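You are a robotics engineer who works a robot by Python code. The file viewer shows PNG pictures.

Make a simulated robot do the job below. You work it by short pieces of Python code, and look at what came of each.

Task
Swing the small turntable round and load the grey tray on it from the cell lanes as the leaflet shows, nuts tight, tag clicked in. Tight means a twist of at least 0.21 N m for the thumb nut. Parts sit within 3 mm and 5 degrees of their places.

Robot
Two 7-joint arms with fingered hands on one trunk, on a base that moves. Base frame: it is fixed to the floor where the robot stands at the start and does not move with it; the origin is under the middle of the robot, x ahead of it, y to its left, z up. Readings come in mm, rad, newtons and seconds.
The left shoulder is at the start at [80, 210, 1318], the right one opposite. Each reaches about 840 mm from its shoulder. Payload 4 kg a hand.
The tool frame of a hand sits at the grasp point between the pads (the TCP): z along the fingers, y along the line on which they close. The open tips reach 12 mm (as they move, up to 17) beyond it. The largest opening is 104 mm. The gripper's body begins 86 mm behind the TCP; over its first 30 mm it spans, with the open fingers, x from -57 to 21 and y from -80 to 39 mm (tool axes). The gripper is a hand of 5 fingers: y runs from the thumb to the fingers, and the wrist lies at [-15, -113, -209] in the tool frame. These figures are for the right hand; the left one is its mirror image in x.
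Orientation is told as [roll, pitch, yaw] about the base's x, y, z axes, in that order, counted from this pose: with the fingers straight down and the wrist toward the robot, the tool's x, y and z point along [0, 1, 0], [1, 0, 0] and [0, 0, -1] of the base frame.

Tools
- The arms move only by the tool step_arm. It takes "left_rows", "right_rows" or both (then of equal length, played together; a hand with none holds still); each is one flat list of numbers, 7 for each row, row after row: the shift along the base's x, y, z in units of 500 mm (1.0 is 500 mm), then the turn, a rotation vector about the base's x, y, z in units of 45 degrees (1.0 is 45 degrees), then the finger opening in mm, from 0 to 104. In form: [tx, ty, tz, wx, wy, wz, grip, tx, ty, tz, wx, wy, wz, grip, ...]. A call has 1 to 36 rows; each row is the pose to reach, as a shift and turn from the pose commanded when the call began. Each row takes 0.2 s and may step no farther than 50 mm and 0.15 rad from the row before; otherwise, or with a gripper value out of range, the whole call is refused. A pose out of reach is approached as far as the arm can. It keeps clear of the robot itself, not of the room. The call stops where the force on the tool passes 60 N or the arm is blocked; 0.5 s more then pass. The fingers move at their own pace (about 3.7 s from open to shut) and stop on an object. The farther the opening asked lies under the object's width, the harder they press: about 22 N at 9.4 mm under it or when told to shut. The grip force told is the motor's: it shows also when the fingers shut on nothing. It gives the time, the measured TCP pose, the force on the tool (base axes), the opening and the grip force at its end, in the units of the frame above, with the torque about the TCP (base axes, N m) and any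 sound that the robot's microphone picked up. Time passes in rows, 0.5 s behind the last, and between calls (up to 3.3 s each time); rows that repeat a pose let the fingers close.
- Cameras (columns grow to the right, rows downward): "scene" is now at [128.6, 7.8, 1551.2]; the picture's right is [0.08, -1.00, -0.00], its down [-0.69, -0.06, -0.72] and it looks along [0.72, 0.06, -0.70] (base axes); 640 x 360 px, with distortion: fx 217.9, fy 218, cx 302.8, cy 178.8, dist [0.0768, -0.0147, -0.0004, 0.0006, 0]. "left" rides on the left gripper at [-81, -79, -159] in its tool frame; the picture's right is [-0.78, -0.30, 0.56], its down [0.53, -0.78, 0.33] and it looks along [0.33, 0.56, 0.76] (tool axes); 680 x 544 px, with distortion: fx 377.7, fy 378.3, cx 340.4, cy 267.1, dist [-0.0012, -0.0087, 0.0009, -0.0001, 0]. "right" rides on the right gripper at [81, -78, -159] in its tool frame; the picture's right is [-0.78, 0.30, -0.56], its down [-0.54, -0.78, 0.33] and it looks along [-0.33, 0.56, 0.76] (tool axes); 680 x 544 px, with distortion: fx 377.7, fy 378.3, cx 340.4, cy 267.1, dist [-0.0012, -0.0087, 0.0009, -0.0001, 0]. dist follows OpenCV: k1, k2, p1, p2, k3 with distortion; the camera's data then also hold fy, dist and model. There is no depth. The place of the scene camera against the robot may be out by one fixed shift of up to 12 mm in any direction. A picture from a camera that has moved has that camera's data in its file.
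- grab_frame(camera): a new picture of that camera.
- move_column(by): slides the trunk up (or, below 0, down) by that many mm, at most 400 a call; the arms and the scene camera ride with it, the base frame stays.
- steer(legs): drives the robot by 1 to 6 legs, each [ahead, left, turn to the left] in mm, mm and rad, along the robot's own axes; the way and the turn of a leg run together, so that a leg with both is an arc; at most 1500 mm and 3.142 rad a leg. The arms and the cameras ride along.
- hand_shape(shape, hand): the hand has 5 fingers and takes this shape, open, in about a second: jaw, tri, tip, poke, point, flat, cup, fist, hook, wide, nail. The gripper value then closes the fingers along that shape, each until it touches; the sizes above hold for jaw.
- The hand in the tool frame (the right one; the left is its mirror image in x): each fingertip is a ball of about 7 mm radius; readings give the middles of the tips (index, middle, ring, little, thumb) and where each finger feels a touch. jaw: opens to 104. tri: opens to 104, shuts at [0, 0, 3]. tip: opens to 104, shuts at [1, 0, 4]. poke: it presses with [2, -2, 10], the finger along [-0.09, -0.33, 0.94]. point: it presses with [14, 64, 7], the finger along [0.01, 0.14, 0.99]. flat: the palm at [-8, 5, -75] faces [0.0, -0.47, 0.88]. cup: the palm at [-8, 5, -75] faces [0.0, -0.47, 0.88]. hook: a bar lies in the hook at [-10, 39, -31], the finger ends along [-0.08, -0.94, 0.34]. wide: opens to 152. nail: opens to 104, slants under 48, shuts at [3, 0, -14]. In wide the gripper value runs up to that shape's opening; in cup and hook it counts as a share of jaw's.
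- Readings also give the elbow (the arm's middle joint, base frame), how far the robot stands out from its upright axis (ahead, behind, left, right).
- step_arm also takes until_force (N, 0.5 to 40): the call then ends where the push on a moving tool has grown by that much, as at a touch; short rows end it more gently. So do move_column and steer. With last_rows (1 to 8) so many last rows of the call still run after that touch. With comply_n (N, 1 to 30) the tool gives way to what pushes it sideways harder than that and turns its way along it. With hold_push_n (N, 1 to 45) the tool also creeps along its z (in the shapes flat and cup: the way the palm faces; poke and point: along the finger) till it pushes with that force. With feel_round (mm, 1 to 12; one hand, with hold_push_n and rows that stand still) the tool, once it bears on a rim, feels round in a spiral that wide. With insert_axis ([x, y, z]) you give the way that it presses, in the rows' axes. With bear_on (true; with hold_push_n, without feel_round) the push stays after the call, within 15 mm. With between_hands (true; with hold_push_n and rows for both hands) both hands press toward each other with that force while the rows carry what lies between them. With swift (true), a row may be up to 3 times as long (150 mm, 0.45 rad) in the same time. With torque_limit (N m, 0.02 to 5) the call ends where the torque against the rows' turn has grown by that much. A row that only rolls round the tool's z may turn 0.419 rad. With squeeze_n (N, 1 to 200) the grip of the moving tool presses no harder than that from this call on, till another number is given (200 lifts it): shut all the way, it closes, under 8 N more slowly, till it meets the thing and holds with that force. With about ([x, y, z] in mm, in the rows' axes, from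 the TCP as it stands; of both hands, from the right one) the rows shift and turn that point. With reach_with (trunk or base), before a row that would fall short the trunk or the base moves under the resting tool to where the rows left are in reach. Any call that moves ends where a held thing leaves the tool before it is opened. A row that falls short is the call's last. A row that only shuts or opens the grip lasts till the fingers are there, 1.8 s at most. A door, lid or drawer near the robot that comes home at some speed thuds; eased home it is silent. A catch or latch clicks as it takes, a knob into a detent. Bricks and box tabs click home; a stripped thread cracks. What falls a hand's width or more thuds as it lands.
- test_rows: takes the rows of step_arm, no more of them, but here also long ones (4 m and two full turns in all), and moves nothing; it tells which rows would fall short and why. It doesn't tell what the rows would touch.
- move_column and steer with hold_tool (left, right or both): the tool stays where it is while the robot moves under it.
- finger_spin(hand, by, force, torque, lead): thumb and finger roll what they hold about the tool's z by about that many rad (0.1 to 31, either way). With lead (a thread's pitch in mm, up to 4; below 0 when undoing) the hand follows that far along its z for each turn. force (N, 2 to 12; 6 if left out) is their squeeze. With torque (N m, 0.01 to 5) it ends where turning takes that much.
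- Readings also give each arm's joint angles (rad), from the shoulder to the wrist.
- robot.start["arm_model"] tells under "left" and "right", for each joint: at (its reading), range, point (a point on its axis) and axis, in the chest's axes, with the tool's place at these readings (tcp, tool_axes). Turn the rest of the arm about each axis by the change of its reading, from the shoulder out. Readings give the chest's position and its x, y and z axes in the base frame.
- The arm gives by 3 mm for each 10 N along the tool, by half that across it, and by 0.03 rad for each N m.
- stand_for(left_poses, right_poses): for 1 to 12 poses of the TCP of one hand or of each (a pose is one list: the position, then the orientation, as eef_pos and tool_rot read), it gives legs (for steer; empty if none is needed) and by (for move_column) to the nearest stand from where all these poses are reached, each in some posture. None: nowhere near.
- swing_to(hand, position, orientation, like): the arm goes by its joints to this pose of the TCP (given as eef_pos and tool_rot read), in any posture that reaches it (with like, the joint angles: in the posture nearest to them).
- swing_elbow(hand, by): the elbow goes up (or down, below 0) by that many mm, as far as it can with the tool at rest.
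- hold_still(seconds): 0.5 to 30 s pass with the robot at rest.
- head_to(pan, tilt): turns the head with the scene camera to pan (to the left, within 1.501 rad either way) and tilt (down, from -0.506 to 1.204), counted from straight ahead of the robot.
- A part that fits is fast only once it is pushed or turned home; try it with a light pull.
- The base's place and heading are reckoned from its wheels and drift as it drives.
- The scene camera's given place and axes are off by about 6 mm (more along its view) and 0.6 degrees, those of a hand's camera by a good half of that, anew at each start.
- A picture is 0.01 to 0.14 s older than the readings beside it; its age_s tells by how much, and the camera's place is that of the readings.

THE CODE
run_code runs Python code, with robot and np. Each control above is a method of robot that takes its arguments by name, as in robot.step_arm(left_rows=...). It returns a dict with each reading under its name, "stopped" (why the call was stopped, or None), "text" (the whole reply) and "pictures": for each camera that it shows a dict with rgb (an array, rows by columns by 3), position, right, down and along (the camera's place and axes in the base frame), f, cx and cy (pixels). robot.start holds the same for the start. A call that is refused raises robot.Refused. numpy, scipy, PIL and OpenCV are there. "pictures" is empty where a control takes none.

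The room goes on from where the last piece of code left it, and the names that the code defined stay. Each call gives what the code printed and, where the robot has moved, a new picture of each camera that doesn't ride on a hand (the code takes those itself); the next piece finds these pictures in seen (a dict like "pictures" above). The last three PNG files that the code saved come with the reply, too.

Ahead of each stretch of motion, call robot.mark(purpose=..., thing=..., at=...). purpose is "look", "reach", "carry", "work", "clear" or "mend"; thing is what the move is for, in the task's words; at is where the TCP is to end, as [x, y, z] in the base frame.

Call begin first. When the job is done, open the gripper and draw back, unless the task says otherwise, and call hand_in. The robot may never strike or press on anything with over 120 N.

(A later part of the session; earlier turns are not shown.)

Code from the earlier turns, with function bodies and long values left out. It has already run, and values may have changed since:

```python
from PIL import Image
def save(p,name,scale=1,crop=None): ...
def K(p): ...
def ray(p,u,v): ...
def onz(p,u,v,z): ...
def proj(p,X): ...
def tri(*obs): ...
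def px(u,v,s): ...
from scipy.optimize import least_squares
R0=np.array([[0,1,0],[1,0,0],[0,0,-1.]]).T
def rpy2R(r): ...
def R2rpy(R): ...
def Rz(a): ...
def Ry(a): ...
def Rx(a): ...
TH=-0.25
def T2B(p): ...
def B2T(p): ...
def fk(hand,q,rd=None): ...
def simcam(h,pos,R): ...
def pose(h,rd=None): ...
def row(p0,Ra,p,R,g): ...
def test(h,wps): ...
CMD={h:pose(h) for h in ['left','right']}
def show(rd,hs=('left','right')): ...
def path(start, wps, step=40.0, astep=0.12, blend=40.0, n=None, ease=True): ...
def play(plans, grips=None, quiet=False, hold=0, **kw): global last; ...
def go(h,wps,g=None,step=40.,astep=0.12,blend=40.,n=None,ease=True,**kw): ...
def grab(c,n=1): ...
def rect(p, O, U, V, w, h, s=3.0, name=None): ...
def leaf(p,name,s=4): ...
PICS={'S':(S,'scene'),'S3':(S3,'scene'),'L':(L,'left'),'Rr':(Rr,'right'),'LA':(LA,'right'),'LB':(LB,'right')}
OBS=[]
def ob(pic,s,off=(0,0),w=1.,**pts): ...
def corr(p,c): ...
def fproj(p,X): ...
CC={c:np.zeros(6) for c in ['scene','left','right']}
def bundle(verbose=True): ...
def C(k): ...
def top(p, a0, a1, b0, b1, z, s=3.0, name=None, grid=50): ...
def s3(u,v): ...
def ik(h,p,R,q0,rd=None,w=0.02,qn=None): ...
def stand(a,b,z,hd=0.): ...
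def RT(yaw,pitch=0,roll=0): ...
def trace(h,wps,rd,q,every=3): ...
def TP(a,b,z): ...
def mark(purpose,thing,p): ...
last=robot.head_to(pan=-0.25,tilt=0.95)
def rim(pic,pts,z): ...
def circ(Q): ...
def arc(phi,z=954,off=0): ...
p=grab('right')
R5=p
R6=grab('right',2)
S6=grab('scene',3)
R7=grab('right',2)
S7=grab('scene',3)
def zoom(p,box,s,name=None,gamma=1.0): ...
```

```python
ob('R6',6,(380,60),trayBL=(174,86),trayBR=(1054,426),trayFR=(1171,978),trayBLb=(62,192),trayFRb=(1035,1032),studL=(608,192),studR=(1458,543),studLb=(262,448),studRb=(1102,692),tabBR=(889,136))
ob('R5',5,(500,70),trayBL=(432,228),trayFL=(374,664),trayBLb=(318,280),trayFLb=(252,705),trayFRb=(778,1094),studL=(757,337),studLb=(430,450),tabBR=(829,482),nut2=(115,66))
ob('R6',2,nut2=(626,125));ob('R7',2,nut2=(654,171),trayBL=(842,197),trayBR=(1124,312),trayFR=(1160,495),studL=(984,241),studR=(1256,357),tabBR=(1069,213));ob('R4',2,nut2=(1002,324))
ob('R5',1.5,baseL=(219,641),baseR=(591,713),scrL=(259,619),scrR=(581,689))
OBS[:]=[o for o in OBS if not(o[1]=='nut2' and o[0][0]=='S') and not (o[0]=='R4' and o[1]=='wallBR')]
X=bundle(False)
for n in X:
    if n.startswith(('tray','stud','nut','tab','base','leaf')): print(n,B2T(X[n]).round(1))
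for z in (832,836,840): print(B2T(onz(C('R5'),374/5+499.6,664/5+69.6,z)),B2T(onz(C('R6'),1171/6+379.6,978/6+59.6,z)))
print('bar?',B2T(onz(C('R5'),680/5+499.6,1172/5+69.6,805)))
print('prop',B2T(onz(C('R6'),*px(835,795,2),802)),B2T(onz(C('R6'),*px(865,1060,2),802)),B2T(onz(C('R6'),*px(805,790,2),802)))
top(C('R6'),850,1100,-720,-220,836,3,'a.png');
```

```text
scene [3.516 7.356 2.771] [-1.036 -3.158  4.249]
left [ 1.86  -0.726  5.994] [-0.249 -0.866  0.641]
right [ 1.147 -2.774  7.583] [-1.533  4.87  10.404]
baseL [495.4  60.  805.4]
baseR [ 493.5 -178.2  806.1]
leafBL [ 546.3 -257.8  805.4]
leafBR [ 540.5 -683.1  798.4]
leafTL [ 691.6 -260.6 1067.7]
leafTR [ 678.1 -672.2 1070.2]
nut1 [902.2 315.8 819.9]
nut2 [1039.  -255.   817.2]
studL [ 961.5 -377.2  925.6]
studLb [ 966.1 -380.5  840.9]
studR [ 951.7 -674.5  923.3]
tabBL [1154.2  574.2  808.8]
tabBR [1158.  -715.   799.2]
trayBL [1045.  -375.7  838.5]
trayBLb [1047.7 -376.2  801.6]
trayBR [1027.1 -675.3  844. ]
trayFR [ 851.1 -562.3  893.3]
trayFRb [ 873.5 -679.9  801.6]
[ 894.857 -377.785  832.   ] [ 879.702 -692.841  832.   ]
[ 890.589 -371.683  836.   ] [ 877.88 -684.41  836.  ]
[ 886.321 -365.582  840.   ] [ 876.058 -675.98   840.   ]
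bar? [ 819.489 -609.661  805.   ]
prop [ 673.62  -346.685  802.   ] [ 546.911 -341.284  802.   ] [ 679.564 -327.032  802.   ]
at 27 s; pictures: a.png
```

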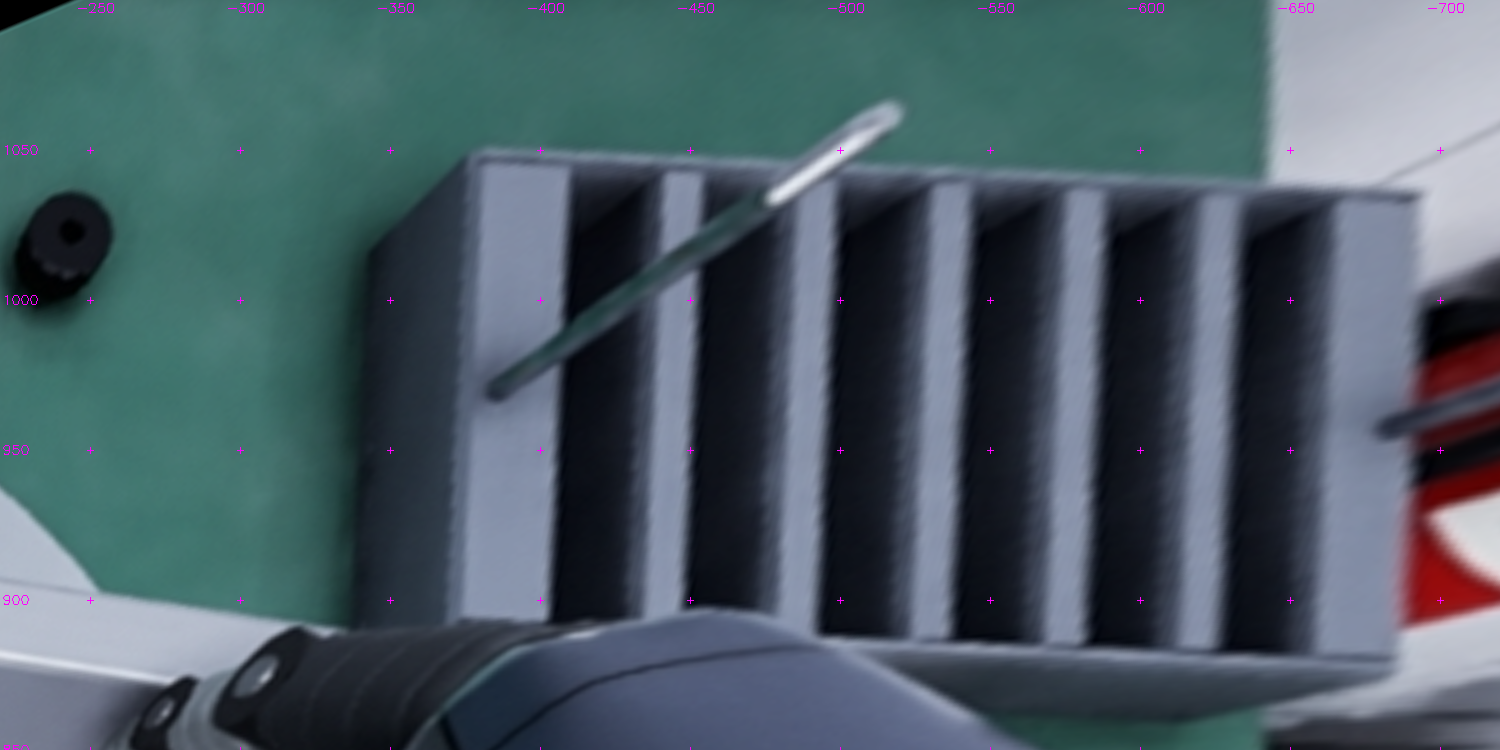

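```python
p,R=CMD['right']
wps=[(p+TP(-22,0,15),R),(TP(725,-150,1120),RT(-28,4)),(TP(735,-260,1160),RT(-22,0)),(TP(745,-480,1150),RT(-15,0))]
print(test('right',wps))
mark('clear','turntable',wps[-1][0])
go('right',wps,step=40,blend=30)
R8=grab('right',3);PICS['R8']=(R8,'right');save(R8,'r.png',2)
top(C('R8'),620,1100,-740,-180,805,2.5,'a.png');
```

```text
every row is in reach
right fingertips at the last pose, as now bent (base frame): [[665.0, -668.0, 1150.0], [593.0, -654.0, 1207.0], [582.0, -666.0, 1212.0], [577.0, -677.0, 1217.0], [639.0, -649.0, 1177.0]]
t 30.5 stopped: None
right T [ 743.5 -481.4 1150.2] rot [0.001, 0.002, -0.516] F [ 0.2 -0.7 -0.4] M [ 0.    0.   -0.01] w 0.0 gf 0.1 
   q [0.728, 1.408, 0.159, 0.476, 0.017, -1.258, -0.288] elbowT [ 394. -314. 1253.]
  > right joints allow a turn about the tool's z of: [0.873, -0.349]
at 31 s; pictures: scene, r.png, a.png
```

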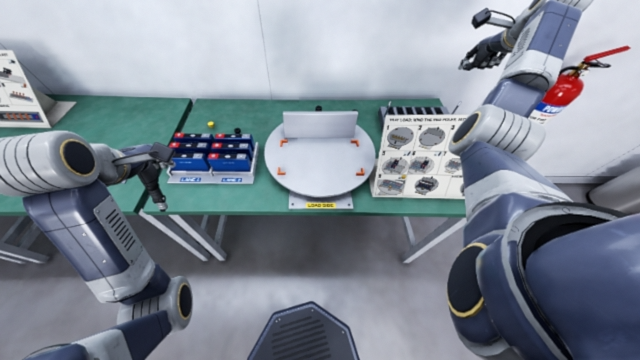

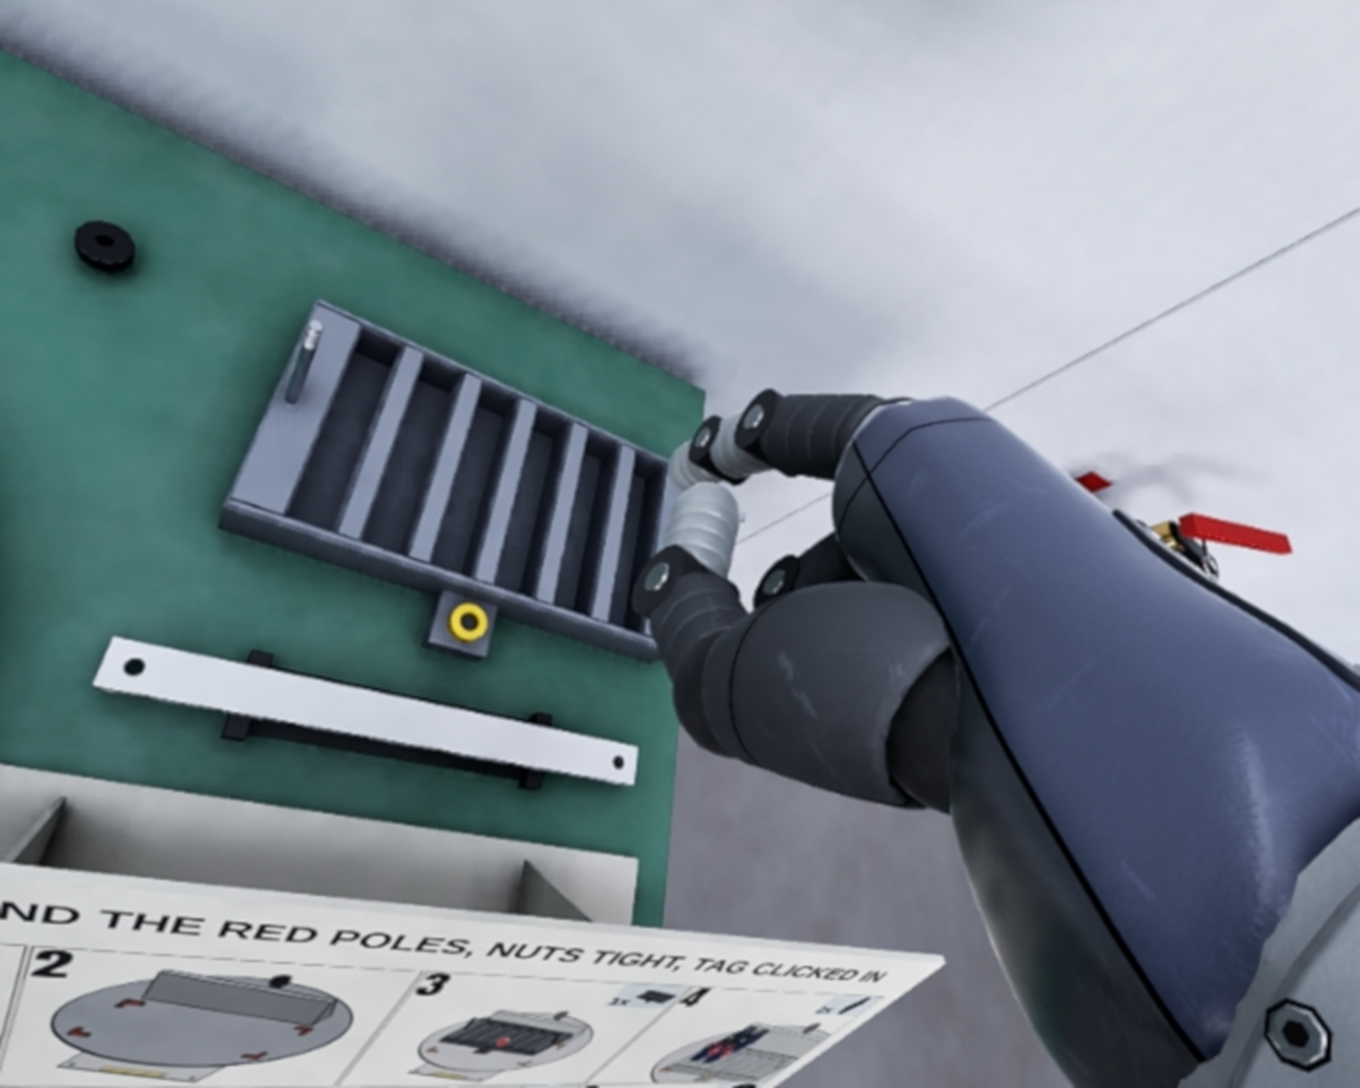

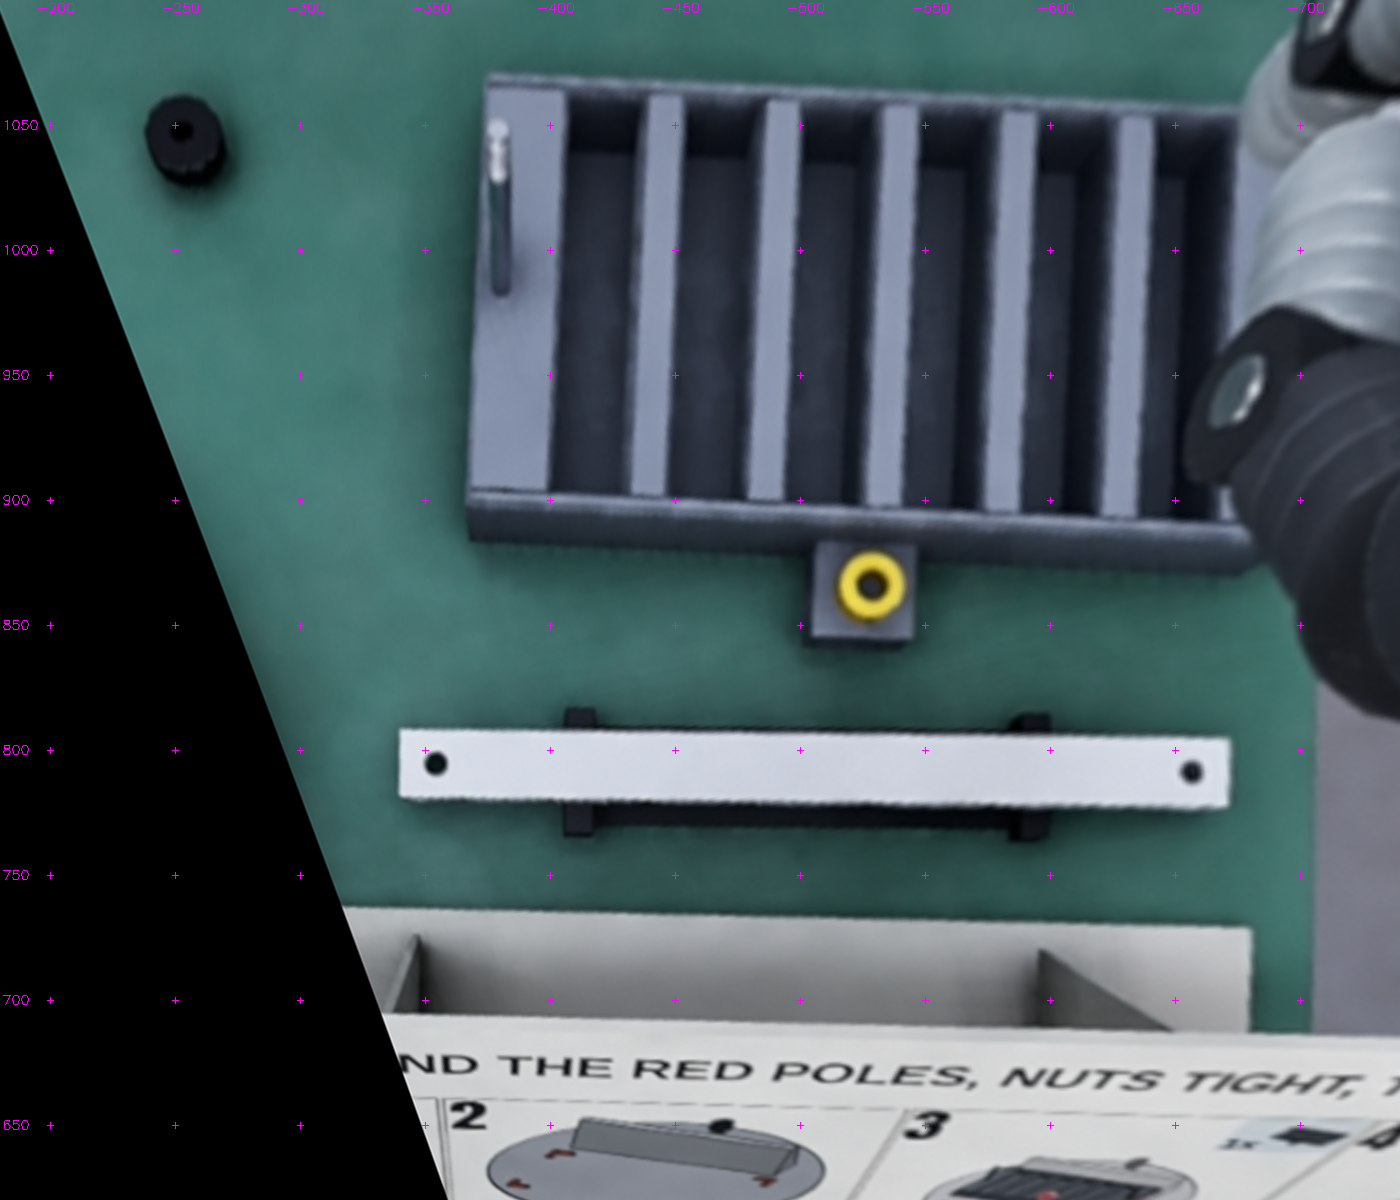

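```python
S8=grab('scene',4);PICS['S8']=(S8,'scene')
ob('R8',2,nut2=(104,241),trayBL=(319,299),trayFL=(224,501),trayFLb=(219,527),studL=(316,326),studLb=(292,398),tabBR=(706,389),leafTR=(944,960))
OBS[:]=[o for o in OBS if not(o[1]=='trayFR' and o[0]=='R7')]
X=bundle(False)
for n in X:
    if n.startswith(('tray','stud','nut','tab','base','leaf')): print(n,B2T(X[n]).round(1))
print('edge',B2T(onz(C('R4'),*px(0,868,2),800)),B2T(onz(C('R4'),*px(880,1082,2),800)),'leg',B2T(onz(C('S8'),406,262,0)))
def seg_leaf(pts):
    # least distance of arm axis to the leaflet sheet
    Q=np.array([np.array([546,-258,802])*(1-u)*(1-v)+np.array([540,-683,802])*u*(1-v)+np.array([691,-260,1069])*(1-u)*v+np.array([682,-680,1069])*u*v for u in np.linspace(0,1,43) for v in np.linspace(0,1,30)])
    out=[]
    for a,b in ((1,3),(3,5),(5,6)):
        A=np.array([B2T(pts[a]+(pts[b]-pts[a])*s) for s in np.linspace(0,1,25)])
        out.append(np.linalg.norm(A[:,None]-Q[None],axis=2).min())
    return np.round(out)
def trace(h,wps,rd,q,every=3):
    p,R,_=fk(h,q,rd)
    pl=path((p,R),wps)
    for i,(p,R) in enumerate(pl):
        q,e=ik(h,p,R,q,rd)
        if i%every==0 or i==len(pl)-1:
            pts=fk(h,q,rd)[2];print(B2T(p).round(0),'err %.3f'%e,q.round(2),'elb',B2T(pts[3]).round(0),'wr',B2T(pts[5]).round(0),seg_leaf(pts))
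    return q
def RL(yaw,lean_a=0,lean_b=0):
    # hand with given yaw; wrist leans toward -a by lean_a, toward +b by lean_b (degrees)
    return Rz(TH)@Ry(-np.radians(lean_a))@Rx(-np.radians(lean_b))@Rz(np.radians(yaw))@R0
for st in [(340,-340,1370,-0.35),(330,-300,1330,-0.55)]:
    print(st)
    q=trace('left',[(T2B((900,-400,1080)),RL(-70,10)),(T2B((960,-506,930)),RL(-92,12)),(T2B((957,-506,828)),RL(-92,12))],stand(*st),np.array(last['left_joint angles']))
```

```text
scene [3.75  6.453 2.251] [-1.523 -2.735  4.713]
left [ 1.525 -0.968  5.059] [ 0.027 -0.543  0.951]
right [ 2.346 -2.833  6.801] [-2.696  4.214 11.123]
baseL [495.1  59.5 806.4]
baseR [ 493.  -178.7  807.2]
leafBL [ 545.5 -258.1  806.5]
leafBR [ 539.1 -682.7  800. ]
leafTL [ 691.4 -261.2 1068.3]
leafTR [ 686.  -678.  1067.9]
nut1 [902.6 315.2 820.2]
nut2 [1038.7 -256.3  817.4]
studL [ 963.7 -381.3  924.6]
studLb [ 965.6 -381.8  841.2]
studR [ 950.8 -674.9  924.1]
tabBL [1154.1  573.4  809.7]
tabBR [1156.7 -715.4  799.8]
trayBL [1044.8 -376.8  838.9]
trayBLb [1047.2 -377.2  802.1]
trayBR [1025.9 -675.7  844.7]
trayFL [ 886.7 -367.8  839.8]
trayFLb [ 884.8 -368.7  802.8]
trayFRb [ 872.4 -680.5  802.2]
edge [486.594 158.968 800.   ] [ 490.58  -337.118  800.   ] leg [ 520.997 -673.134   -0.   ]
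(340, -340, 1370, -0.35)
[ 844. -305. 1164.] err 0.000 [ 0.09  0.53 -0.05  2.09  0.08 -1.97 -0.03] elb [ 620. -203. 1102.] wr [ 743. -248. 1373.] [ 97.  97. 265.]
[ 865. -341. 1132.] err 0.000 [ 0.1   0.48 -0.07  1.96  0.23 -1.76 -0.28] elb [ 606. -197. 1095.] wr [ 774. -259. 1337.] [107. 101. 245.]
[ 888. -380. 1098.] err 0.000 [ 0.11  0.49 -0.1   1.76  0.4  -1.6  -0.6 ] elb [ 609. -196. 1097.] wr [ 815. -277. 1300.] [106.  93. 236.]
[ 920. -435. 1031.] err 0.000 [ 0.08  0.56 -0.15  1.4   0.52 -1.39 -0.93] elb [ 625. -205. 1105.] wr [ 871. -321. 1235.] [ 93.  72. 231.]
[ 954. -496.  941.] err 0.000 [-0.03  0.74 -0.18  0.82  0.64 -1.1  -1.27] elb [ 664. -235. 1136.] wr [ 926. -382. 1148.] [ 76.  69. 249.]
[ 957. -506.  841.] err 0.000 [-0.11  0.89 -0.09  0.22  0.81 -0.77 -1.65] elb [ 687. -264. 1166.] wr [ 932. -393. 1049.] [ 97.  86. 245.]
[ 957. -506.  828.] err 0.002 [-0.12  0.95 -0.05  0.05  0.86 -0.71 -1.76] elb [ 696. -273. 1180.] wr [ 932. -393. 1037.] [111.  98. 245.]
(330, -300, 1330, -0.55)
[ 834. -362. 1126.] err 0.000 [ 0.1   0.54 -0.04  2.09  0.08 -1.97 -0.04] elb [ 633. -220. 1063.] wr [ 746. -286. 1334.] [ 62.  61. 228.]
[ 867. -381. 1103.] err 0.000 [ 0.17  0.53 -0.04  1.93  0.27 -1.79 -0.36] elb [ 634. -211. 1061.] wr [ 790. -285. 1307.] [ 68.  59. 226.]
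[ 905. -411. 1065.] err 0.000 [ 0.21  0.56 -0.06  1.68  0.44 -1.62 -0.74] elb [ 644. -208. 1066.] wr [ 848. -299. 1267.] [ 66.  50. 232.]
[ 942. -475.  974.] err 0.000 [ 0.15  0.64 -0.11  1.22  0.52 -1.33 -1.04] elb [ 660. -223. 1078.] wr [ 907. -361. 1181.] [ 49.  30. 240.]
[ 958. -506.  867.] err 0.000 [ 0.09  0.72 -0.11  0.73  0.62 -1.02 -1.34] elb [ 675. -240. 1092.] wr [ 933. -393. 1075.] [ 35.  24. 245.]
[ 957. -506.  828.] err 0.000 [ 0.08  0.74 -0.09  0.57  0.67 -0.91 -1.44] elb [ 677. -245. 1096.] wr [ 932. -393. 1037.] [ 34.  23. 246.]
at 31 s; pictures: none, as the robot has not moved
```

```python
def sync():
    for h in ['left','right']: CMD[h]=pose(h)
def drive(a,b,hd,**kw):
    global last
    x,y,t=last['robot x, y, heading'];g=T2B((a,b,0))[:2];d=Rz(-t)[:2,:2]@(g-[x,y]);th=TH+hd-t
    M=np.array([[np.sin(th)/th,-(1-np.cos(th))/th],[(1-np.cos(th))/th,np.sin(th)/th]]) if abs(th)>1e-4 else np.eye(2)
    v=np.linalg.solve(M,d)
    last=robot.steer(legs=[[float(v[0]),float(v[1]),float(th)]],**kw);sync();show(last)
    x,y,t=last['robot x, y, heading'];print('base T',B2T((x,y,0)).round(1),round(t-TH,4),'chest z',last['chest position'][2])
def column(by,**kw):
    global last
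    last=robot.move_column(by=by,**kw);sync();print('chest',last['chest position'],last['stopped'],last['trunk travel left (down, up)'])
mark('reach','grey tray',TP(957,-506,828))
column(60)
drive(340,-340,-0.35)
last=robot.head_to(pan=0.25,tilt=0.95)
L9=grab('left',2);S9=grab('scene',3);save(L9,'l.png',2);save(S9,'s.png',2.5)
```

```text
chest [3.4, -2.5, 1378.9] None [-753.0, 87.0]
t 35.3 stopped: None
left T [ 842.8 -324.1 1176.5] rot [0.003, 0.002, -0.628] F [-0.2  0.4 -0.2] M [-0.01  0.01  0.  ] w 103.7 gf 0.1 
   q [0.091, 0.548, -0.044, 2.105, 0.056, -2.004, -0.005] elbowT [ 624. -220. 1109.]
right T [  658.8 -1171.8  1209.3] rot [0.002, 0.001, -1.145] F [-0.   0.5  0.1] M [ 0.01 -0.01  0.01] w 0.0 gf 0.1 
   q [0.73, 1.408, 0.152, 0.48, 0.024, -1.26, -0.284] elbowT [ 473. -830. 1313.]
base T [ 336.4 -347.3    0. ] -0.375 chest z 1376.2
at 37 s; pictures: scene, l.png, s.png
```

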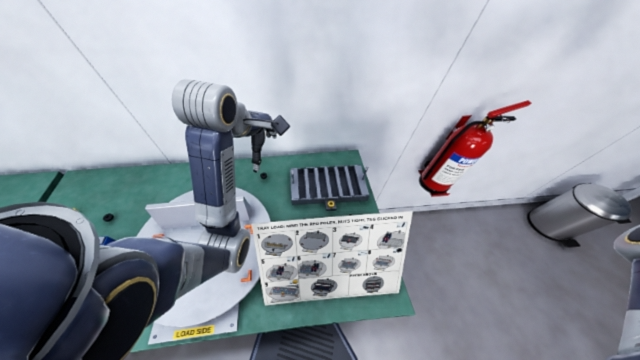

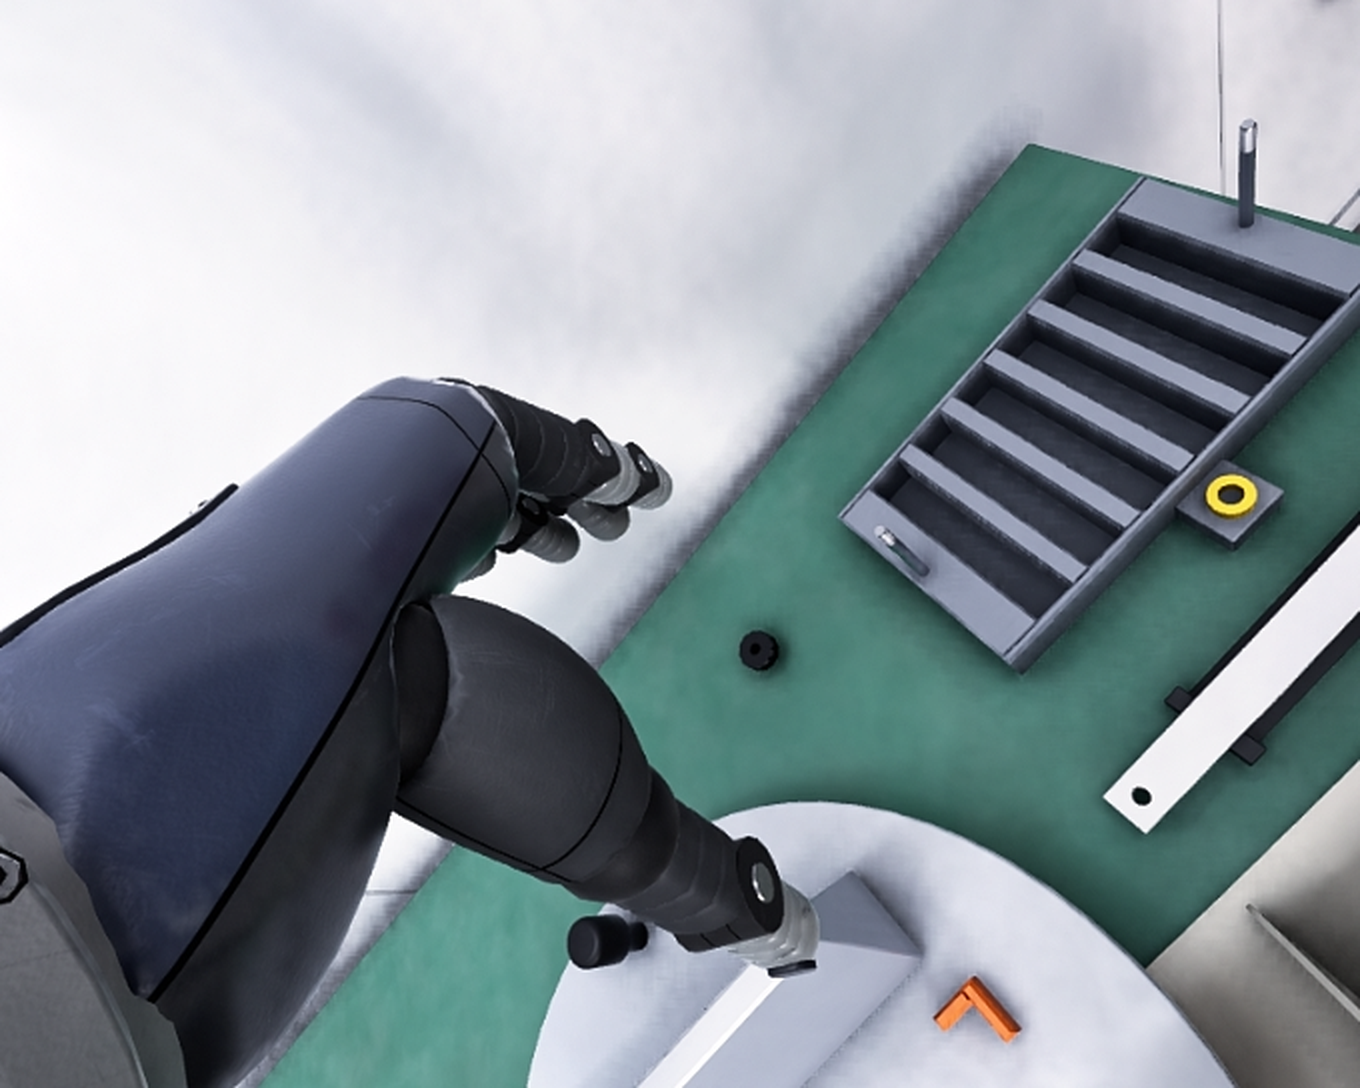

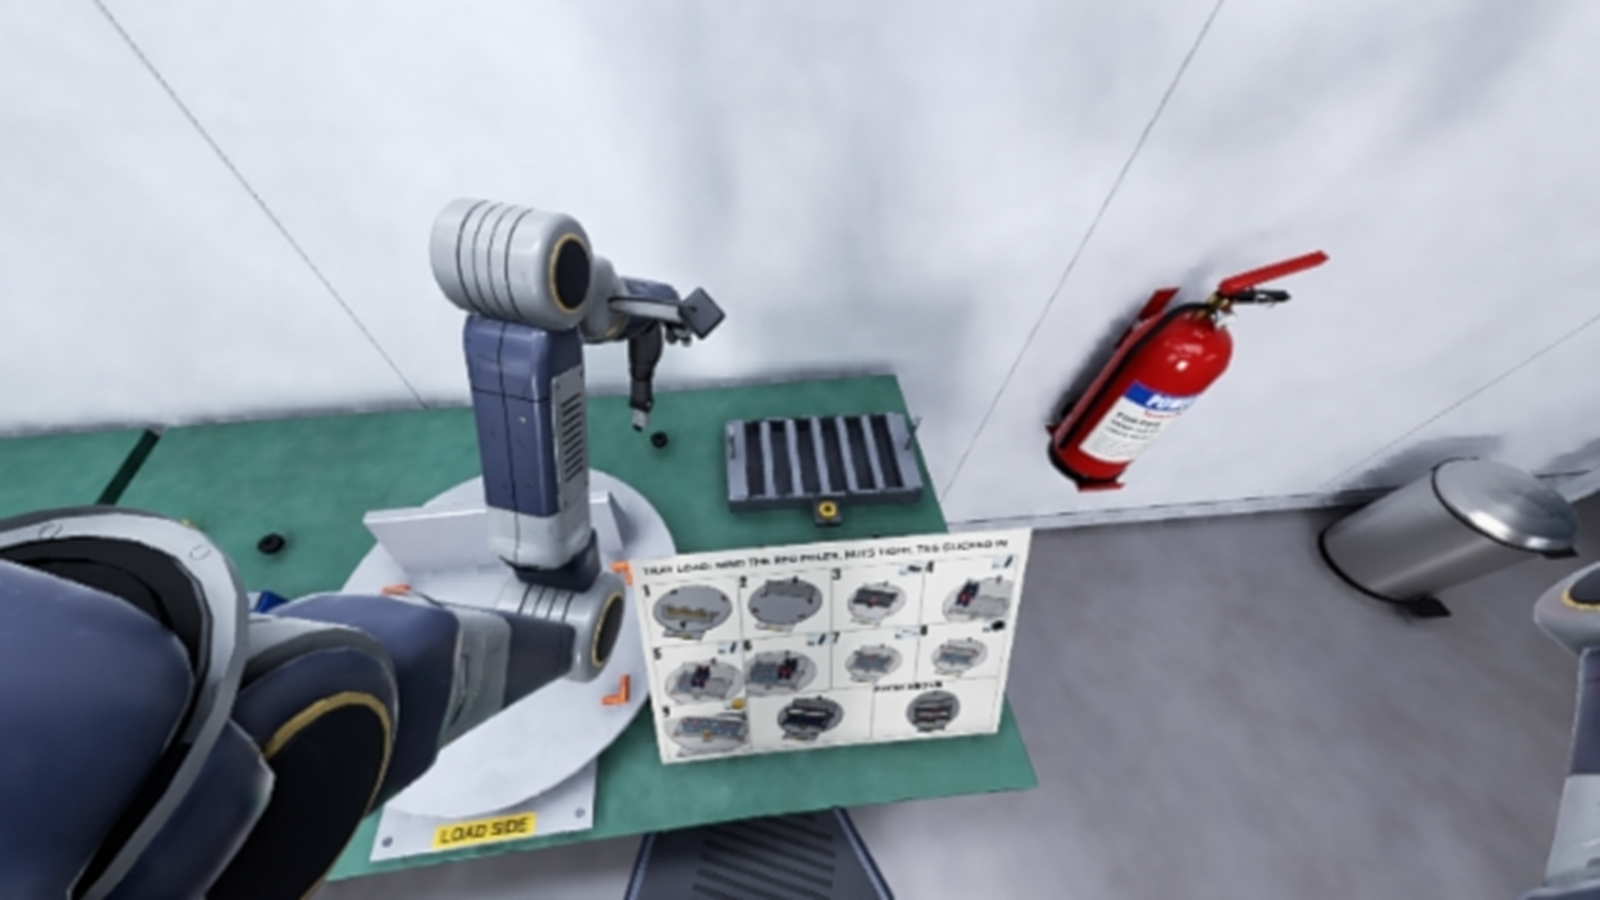

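```python
for k in list(PICS): PICS[k]=(PICS[k][0],PICS[k][1],0)
STAND=[np.zeros(3)];SD=[np.zeros(3)]
def newstand():
    x,y,t=last['robot x, y, heading'];STAND.append(np.array([x,y,0.]));SD.append(SD[-1].copy())
newstand()
def addpic(k,p,cam): PICS[k]=(p,cam,len(STAND)-1);return p
addpic('L9',L9,'left');addpic('S9',S9,'scene')
PC={}
def drift(p,s,d):
    q=dict(p);Rm=Rz(d[2]);q['position']=Rm@(p['position']-STAND[s])+STAND[s]+[d[0],d[1],0]
    for k in ('right','down','along'): q[k]=Rm@p[k]
    return q
def C(k):
    p,cam,s=PICS[k];return drift(corr(p,CC[cam]+PC.get(k,0)),s,SD[s])
def W2R(p):
    d=SD[-1];return Rz(-d[2])@(T2B(p)-STAND[-1]-[d[0],d[1],0])+STAND[-1]
def R2W(p):
    d=SD[-1];return B2T(Rz(d[2])@(np.array(p)-STAND[-1])+STAND[-1]+[d[0],d[1],0])
def WR(R): return Rz(TH-SD[-1][2])@R
def RW(R): return Rz(-TH+SD[-1][2])@R
def HR(yaw,lean_a=0,lean_b=0): return Ry(-np.radians(lean_a))@Rx(-np.radians(lean_b))@Rz(np.radians(yaw))@R0
def WP(p,R): return W2R(p),WR(R)
def wpose(h,rd=None):
    p,R=pose(h,rd);return R2W(p),RW(R)
from scipy.sparse import lil_matrix
ZP={}
def bundle(verbose=True):
    names=sorted({o[1] for o in OBS if sum(1 for q in OBS if q[1]==o[1])>1})
    X0=[X[n] if n in X else tri(*[(C(o[0]),o[2],o[3]) for o in OBS if o[1]==n])[0] for n in names]
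    cams=['scene','left','right'];oo=[o for o in OBS if o[1] in names];pk=sorted({o[0] for o in oo});oo.sort(key=lambda o:pk.index(o[0]))
    ns=len(STAND)-1;i1=18+3*ns;i2=i1+6*len(pk)
    grp={k:(np.array([names.index(o[1]) for o in oo if o[0]==k]),np.array([o[2:4] for o in oo if o[0]==k]),np.array([[o[4]] for o in oo if o[0]==k])) for k in pk}
    zi=[names.index(n) for n in ZP if n in names];zv=np.array([ZP[n] for n in ZP if n in names]).reshape(-1,2)
    def res(x):
        cc={c:x[6*i:6*i+6] for i,c in enumerate(cams)};sd=np.vstack([np.zeros(3),x[18:i1].reshape(-1,3)]);pc=x[i1:i2].reshape(-1,6);XX=x[i2:].reshape(-1,3)
        r=[]
        for j,k in enumerate(pk):
            p,cam,s=PICS[k];c=drift(corr(p,cc[cam]+pc[j]),s,sd[s]);g=grp[k]
            r.append(((fproj(c,XX[g[0]])-g[1])*g[2]/0.5).ravel())
        r+=[cc['scene']/np.array([5,5,7,.008,.008,.008]),cc['left']/np.array([2.5,2.5,4,.005,.005,.005]),cc['right']/np.array([2.5,2.5,4,.005,.005,.005]),(np.diff(sd,axis=0)/[8,8,.015]).ravel(),(pc/[.4,.4,.4,.0012,.0012,.0012]).ravel(),(XX[zi,2]-zv[:,0])/zv[:,1]]
        return np.concatenate(r)
    x0=np.r_[np.ravel([CC[c] for c in cams]),np.ravel(SD[1:]),np.ravel([PC.get(k,np.zeros(6)) for k in pk]),np.ravel(X0)]
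    s=least_squares(res,x0,loss='soft_l1',f_scale=2,x_scale='jac',max_nfev=15)
    for i,c in enumerate(cams): CC[c]=s.x[6*i:6*i+6];print(c,CC[c][:3].round(1),(CC[c][3:]*1000).round(1))
    for i in range(ns): SD[i+1]=s.x[18+3*i:21+3*i]
    for j,k in enumerate(pk): PC[k]=s.x[i1+6*j:i1+6*j+6]
    print('drift',[(d[:2].round(1),round(d[2]*1000,1)) for d in SD[1:]])
    XX=dict(zip(names,s.x[i2:].reshape(-1,3)));r=res(s.x)[:2*len(oo)].reshape(-1,2)*.5
    print('rms',r.std().round(2),'worst',[(o[0],o[1],round(float(np.linalg.norm(e)),1)) for o,e in zip(oo,r) if np.linalg.norm(e)>1.3])
    if verbose:
        for n in names:
            if verbose is True or n.startswith(verbose): print(n,B2T(XX[n]).round(1))
    return XX
ob('L9',2,nut2=(755,649),trayBL=(838,517),trayFL=(1015,667),trayBR=(1143,177),studL=(881,531),studR=(1249,124),studRb=(1246,223),tabBR=(1030,144),seat=(1232,494),barHL=(1141,796),barBL=(1103,797),barFL=(1146,833))
ob('R8',2,seat=(469,621),barHL=(134,666),barBL=(114,636),barFL=(93,684),barHR=(618,762))
ob('R5',5,(500,70),seat=(631,964))
ob('S9',2.5,trayBL=(725,420),trayFL=(728,502),trayFR=(923,489),tabBR=(895,375),leafTL=(630,560),leafTR=(1032,528),leafBL=(663,764),leafBR=(998,732),baseL=(371,861),baseR=(594,828),scrL=(387,842),scrR=(579,813),seat=(827,509))
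X=bundle(('tray','stud','nut','tab','base','leaf','bar','seat'))
top(C('L9'),850,1080,-720,-330,839,4,'a.png',10);
```

```text
scene [3.7 6.2 2.2] [-1.2 -2.7  3.8]
left [ 1.5 -0.8  4.1] [-0.7 -1.1 -1.9]
right [ 2.4 -2.8  6.8] [-2.9  4.3 11.5]
drift [(array([0.2, 3.8]), np.float64(14.2))]
rms 0.54 worst [('L9', 'trayFL', 5.3), ('L9', 'trayBR', 1.6), ('L9', 'barHL', 1.5), ('L9', 'barBL', 1.8), ('LA', 'studL', 2.0), ('R6', 'studRb', 2.8), ('R8', 'trayFL', 1.5), ('Rr', 'wallTLo', 1.5), ('S4', 'leafBR', 1.3), ('S9', 'leafTR', 1.4), ('S9', 'leafBR', 1.4)]
barBL [ 796.  -345.9  863.3]
barFL [ 772.7 -345.4  861.1]
barHL [ 784.7 -358.   859.8]
baseL [495.2  59.6 806.9]
baseR [ 492.8 -178.7  807.1]
leafBL [ 545.5 -258.5  806.5]
leafBR [ 538.5 -682.4  800.4]
leafTL [ 692.5 -261.8 1068. ]
leafTR [ 685.7 -678.5 1067.6]
nut1 [902.9 315.5 820.2]
nut2 [1038.8 -256.5  817.2]
seat [ 856.6 -523.7  830.3]
studL [ 963.5 -381.6  924.3]
studLb [ 965.  -382.2  840.6]
studR [ 950.7 -674.5  924.1]
studRb [ 954.8 -679.4  834.4]
tabBL [1153.7  574.4  810. ]
tabBR [1156.3 -716.2  799.4]
trayBL [1044.4 -376.9  838.8]
trayBLb [1046.1 -377.4  801.5]
trayBR [1027.4 -682.4  842.7]
trayFL [ 885.2 -368.   839.4]
trayFLb [ 884.8 -369.   802.3]
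trayFR [ 875.1 -684.9  835.3]
trayFRb [ 870.9 -679.4  802.1]
at 37 s; pictures: a.png
```

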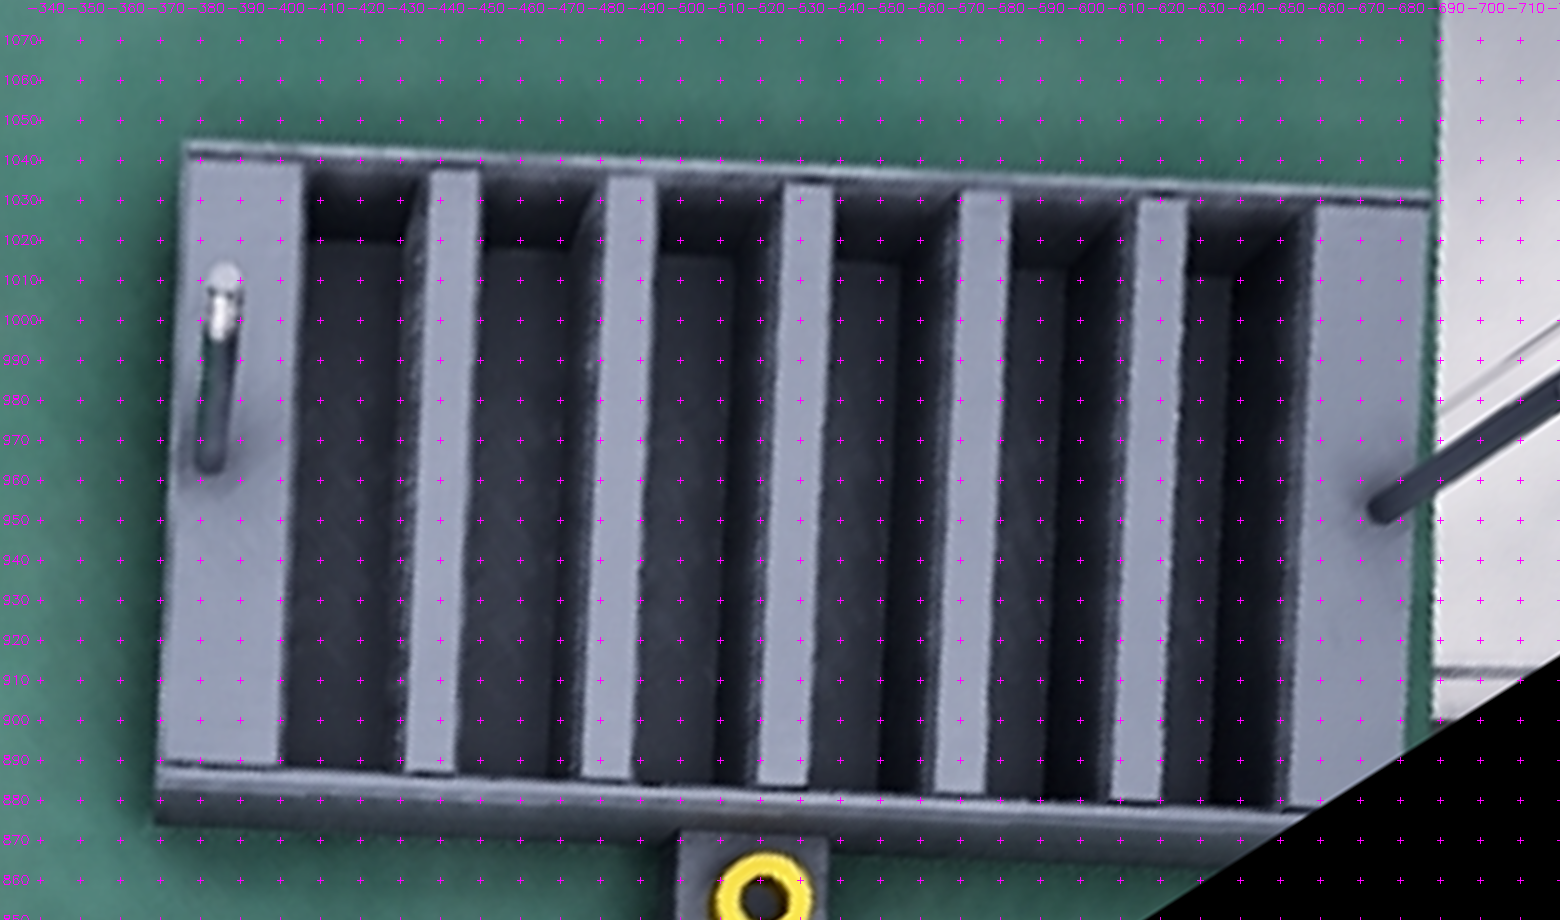

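```python
OBS[:]=[o for o in OBS if not(o[1]=='trayFL' and o[0]=='L9') and not (o[1]=='studRb' and o[0]=='R6')]
X=bundle(('bar',))
def clear(h='left'):
    pts=fk(h,last[h+'_joint angles'])[2];pw=np.array([T2B(R2W(p)) for p in pts]);print('elbowW',R2W(pts[3]).round(),'wristW',R2W(pts[5]).round(),'leaflet gap',seg_leaf(pw))
mark('reach','grey tray',W2R((957,-506,828)))
go('left',[WP((890,-385,1130),HR(-65,12))],g=70)
clear()
last=robot.swing_elbow(hand='left',by=90);show(last,['left']);clear()
print(test('left',[WP((950,-495,980),HR(-92.5,14)),WP((957,-506,900),HR(-92.5,14)),WP((957,-506,826),HR(-92.5,14))]))
L10=addpic('L10',grab('left',2),'left');save(L10,'l.png',2)
```

```text
scene [3.7 5.  1.7] [-2.6 -2.2  4. ]
left [ 1.2 -0.5  3.8] [-0.3 -0.5  1.1]
right [ 3.1 -2.5  5.8] [-3.6  3.8 10.6]
drift [(array([0.5, 0.9]), np.float64(20.9))]
rms 0.33 worst []
barBL [ 802.3 -342.4  825.7]
barFL [ 776.2 -342.4  829.4]
barHL [ 789.6 -355.8  824.5]
t 39.6 stopped: None
left T [ 885.9 -394.8 1128.8] rot [0.189, -0.089, -1.412] F [0.4 0.3 0.4] M [ 0.03  0.01 -0.03] w 70.7 gf 0.1 
   q [0.148, 0.517, -0.098, 1.817, 0.456, -1.653, -0.688] elbowT [ 618. -208. 1104.]
  > left joints allow a turn about the tool's z of: [2.967, -4.014]
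elbowW [ 617. -202. 1108.] wristW [ 808. -271. 1329.] leaflet gap [102.  97. 256.]
t 41.7 stopped: None
left T [ 887.6 -393.7 1128.8] rot [0.187, -0.09, -1.412] F [ 1.  -0.3 -1.4] M [ 0.02 -0.   -0.06] w 70.8 gf 0.1 
   q [0.929, 0.955, -1.248, 1.815, 0.927, -1.218, -0.178] elbowT [ 688.  -36. 1200.]
elbowW [ 681.  -30. 1201.] wristW [ 809. -270. 1328.] leaflet gap [264. 230. 255.]
every row is in reach
left fingertips at the last pose, as now bent (base frame): [[777.0, -779.0, 821.0], [793.0, -784.0, 825.0], [806.0, -789.0, 833.0], [818.0, -794.0, 849.0], [809.0, -700.0, 824.0]]
at 42 s; pictures: scene, l.png
```

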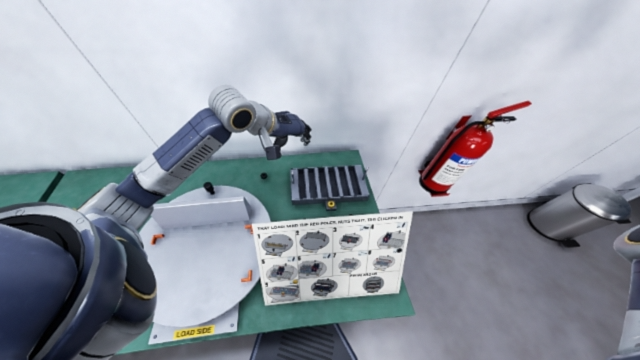

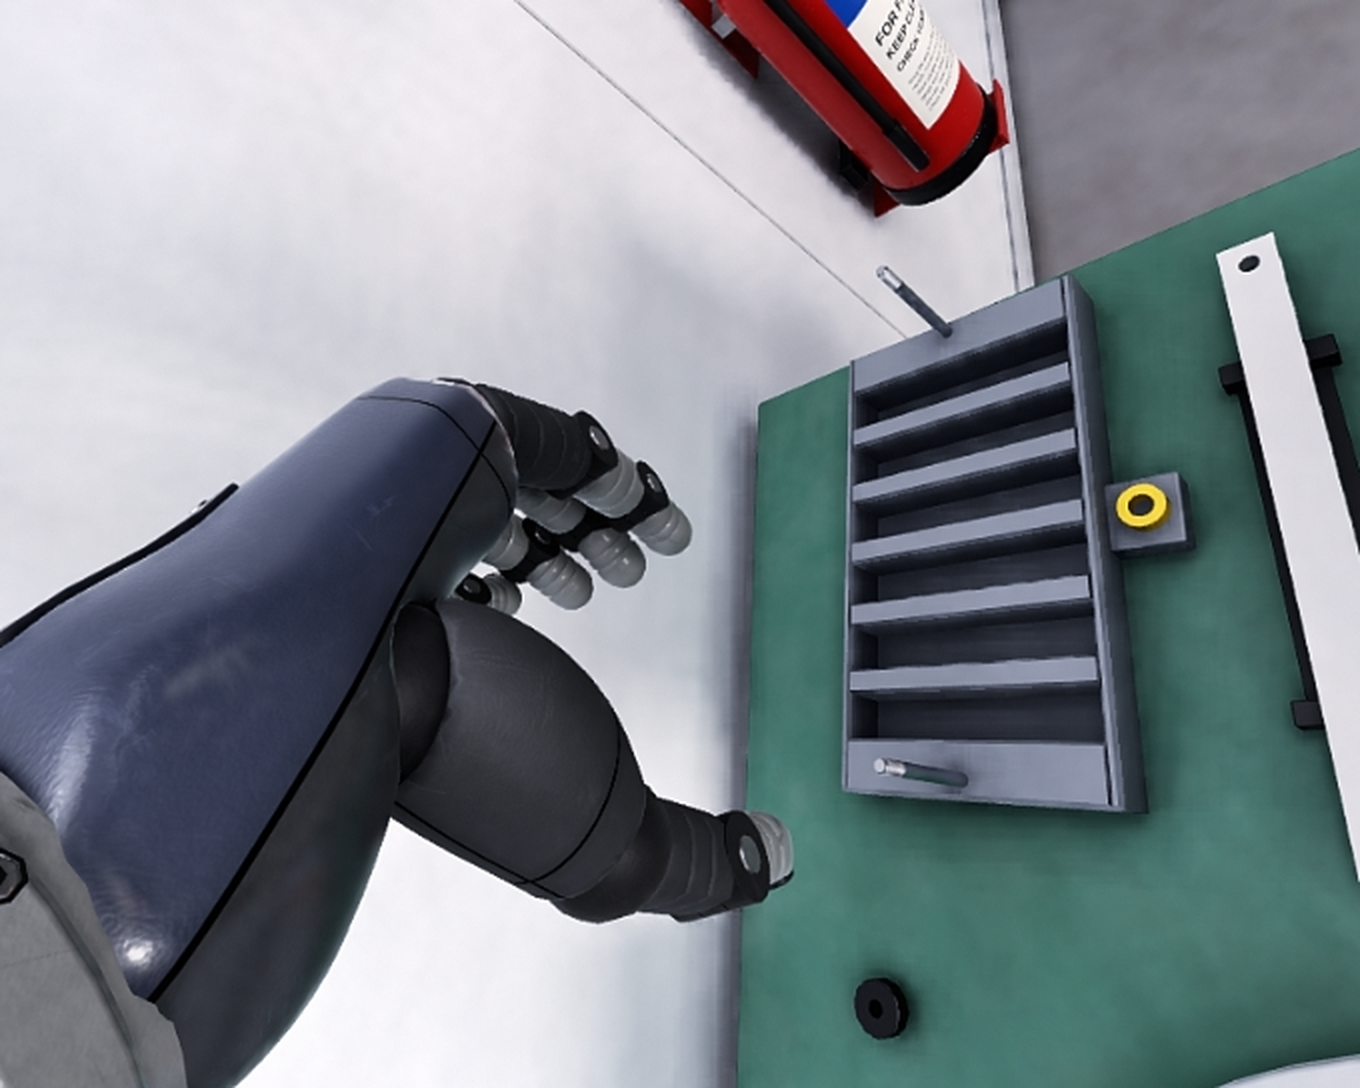

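```python
S10=addpic('S10',grab('scene',4),'scene')
ob('L10',2,nut2=(876,1007),trayBL=(842,792),trayFL=(1119,808),trayBR=(849,362),trayFR=(1068,275),trayFLb=(1147,811),studL=(881,766),studR=(882,271),tabBR=(759,405),seat=(1140,505),barHR=(1249,263))
X=bundle(('bar','stud','seat'))
go('left',[WP((940,-480,1000),HR(-88,12)),WP((957,-506,940),HR(-92.5,12)),WP((957,-506,885),HR(-92.5,12))],blend=25)
clear();print(last['left_fingertips'],wpose('left')[0])
L11=addpic('L11',grab('left',2),'left');save(L11,'l.png',2)
```

```text
scene [3.8 5.5 1.8] [-3.1 -2.1  3.4]
left [0.9 0.4 4.3] [-0.3  1.4  2.2]
right [ 2.7 -2.1  6. ] [-4.   4.1 10.1]
drift [(array([1.3, 0.9]), np.float64(20.5))]
rms 0.34 worst []
barBL [ 802.9 -342.   820.6]
barFL [ 776.6 -342.1  824. ]
barHL [ 790.  -355.6  819.4]
barHR [ 785.  -645.7  828.4]
seat [ 855.4 -522.   832.1]
studL [ 962.  -381.1  924.8]
studLb [ 963.2 -381.8  841.4]
studR [ 948.4 -670.7  925.9]
t 44.6 stopped: None
left T [ 950.4 -515.9  884.6] rot [0.206, 0.01, -1.881] F [ 0.3 -0.5  0.7] M [-0.04 -0.01  0.01] w 70.8 gf 0.0 
   q [0.204, 0.897, -1.115, 0.571, 1.417, -0.75, -1.318] elbowT [ 720. -201. 1184.]
  > left joints allow a turn about the tool's z of: [0.349, -0.349]
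elbowW [ 718. -195. 1184.] wristW [ 928. -390. 1095.] leaflet gap [135. 122. 242.]
[[-6.1, 42.2, 3.9], [11.4, 42.0, 3.7], [26.7, 43.2, 0.0], [43.3, 43.6, -12.8], [0.2, -43.2, 3.0]] [ 954.765 -502.12   884.6  ]
at 45 s; pictures: scene, l.png
```

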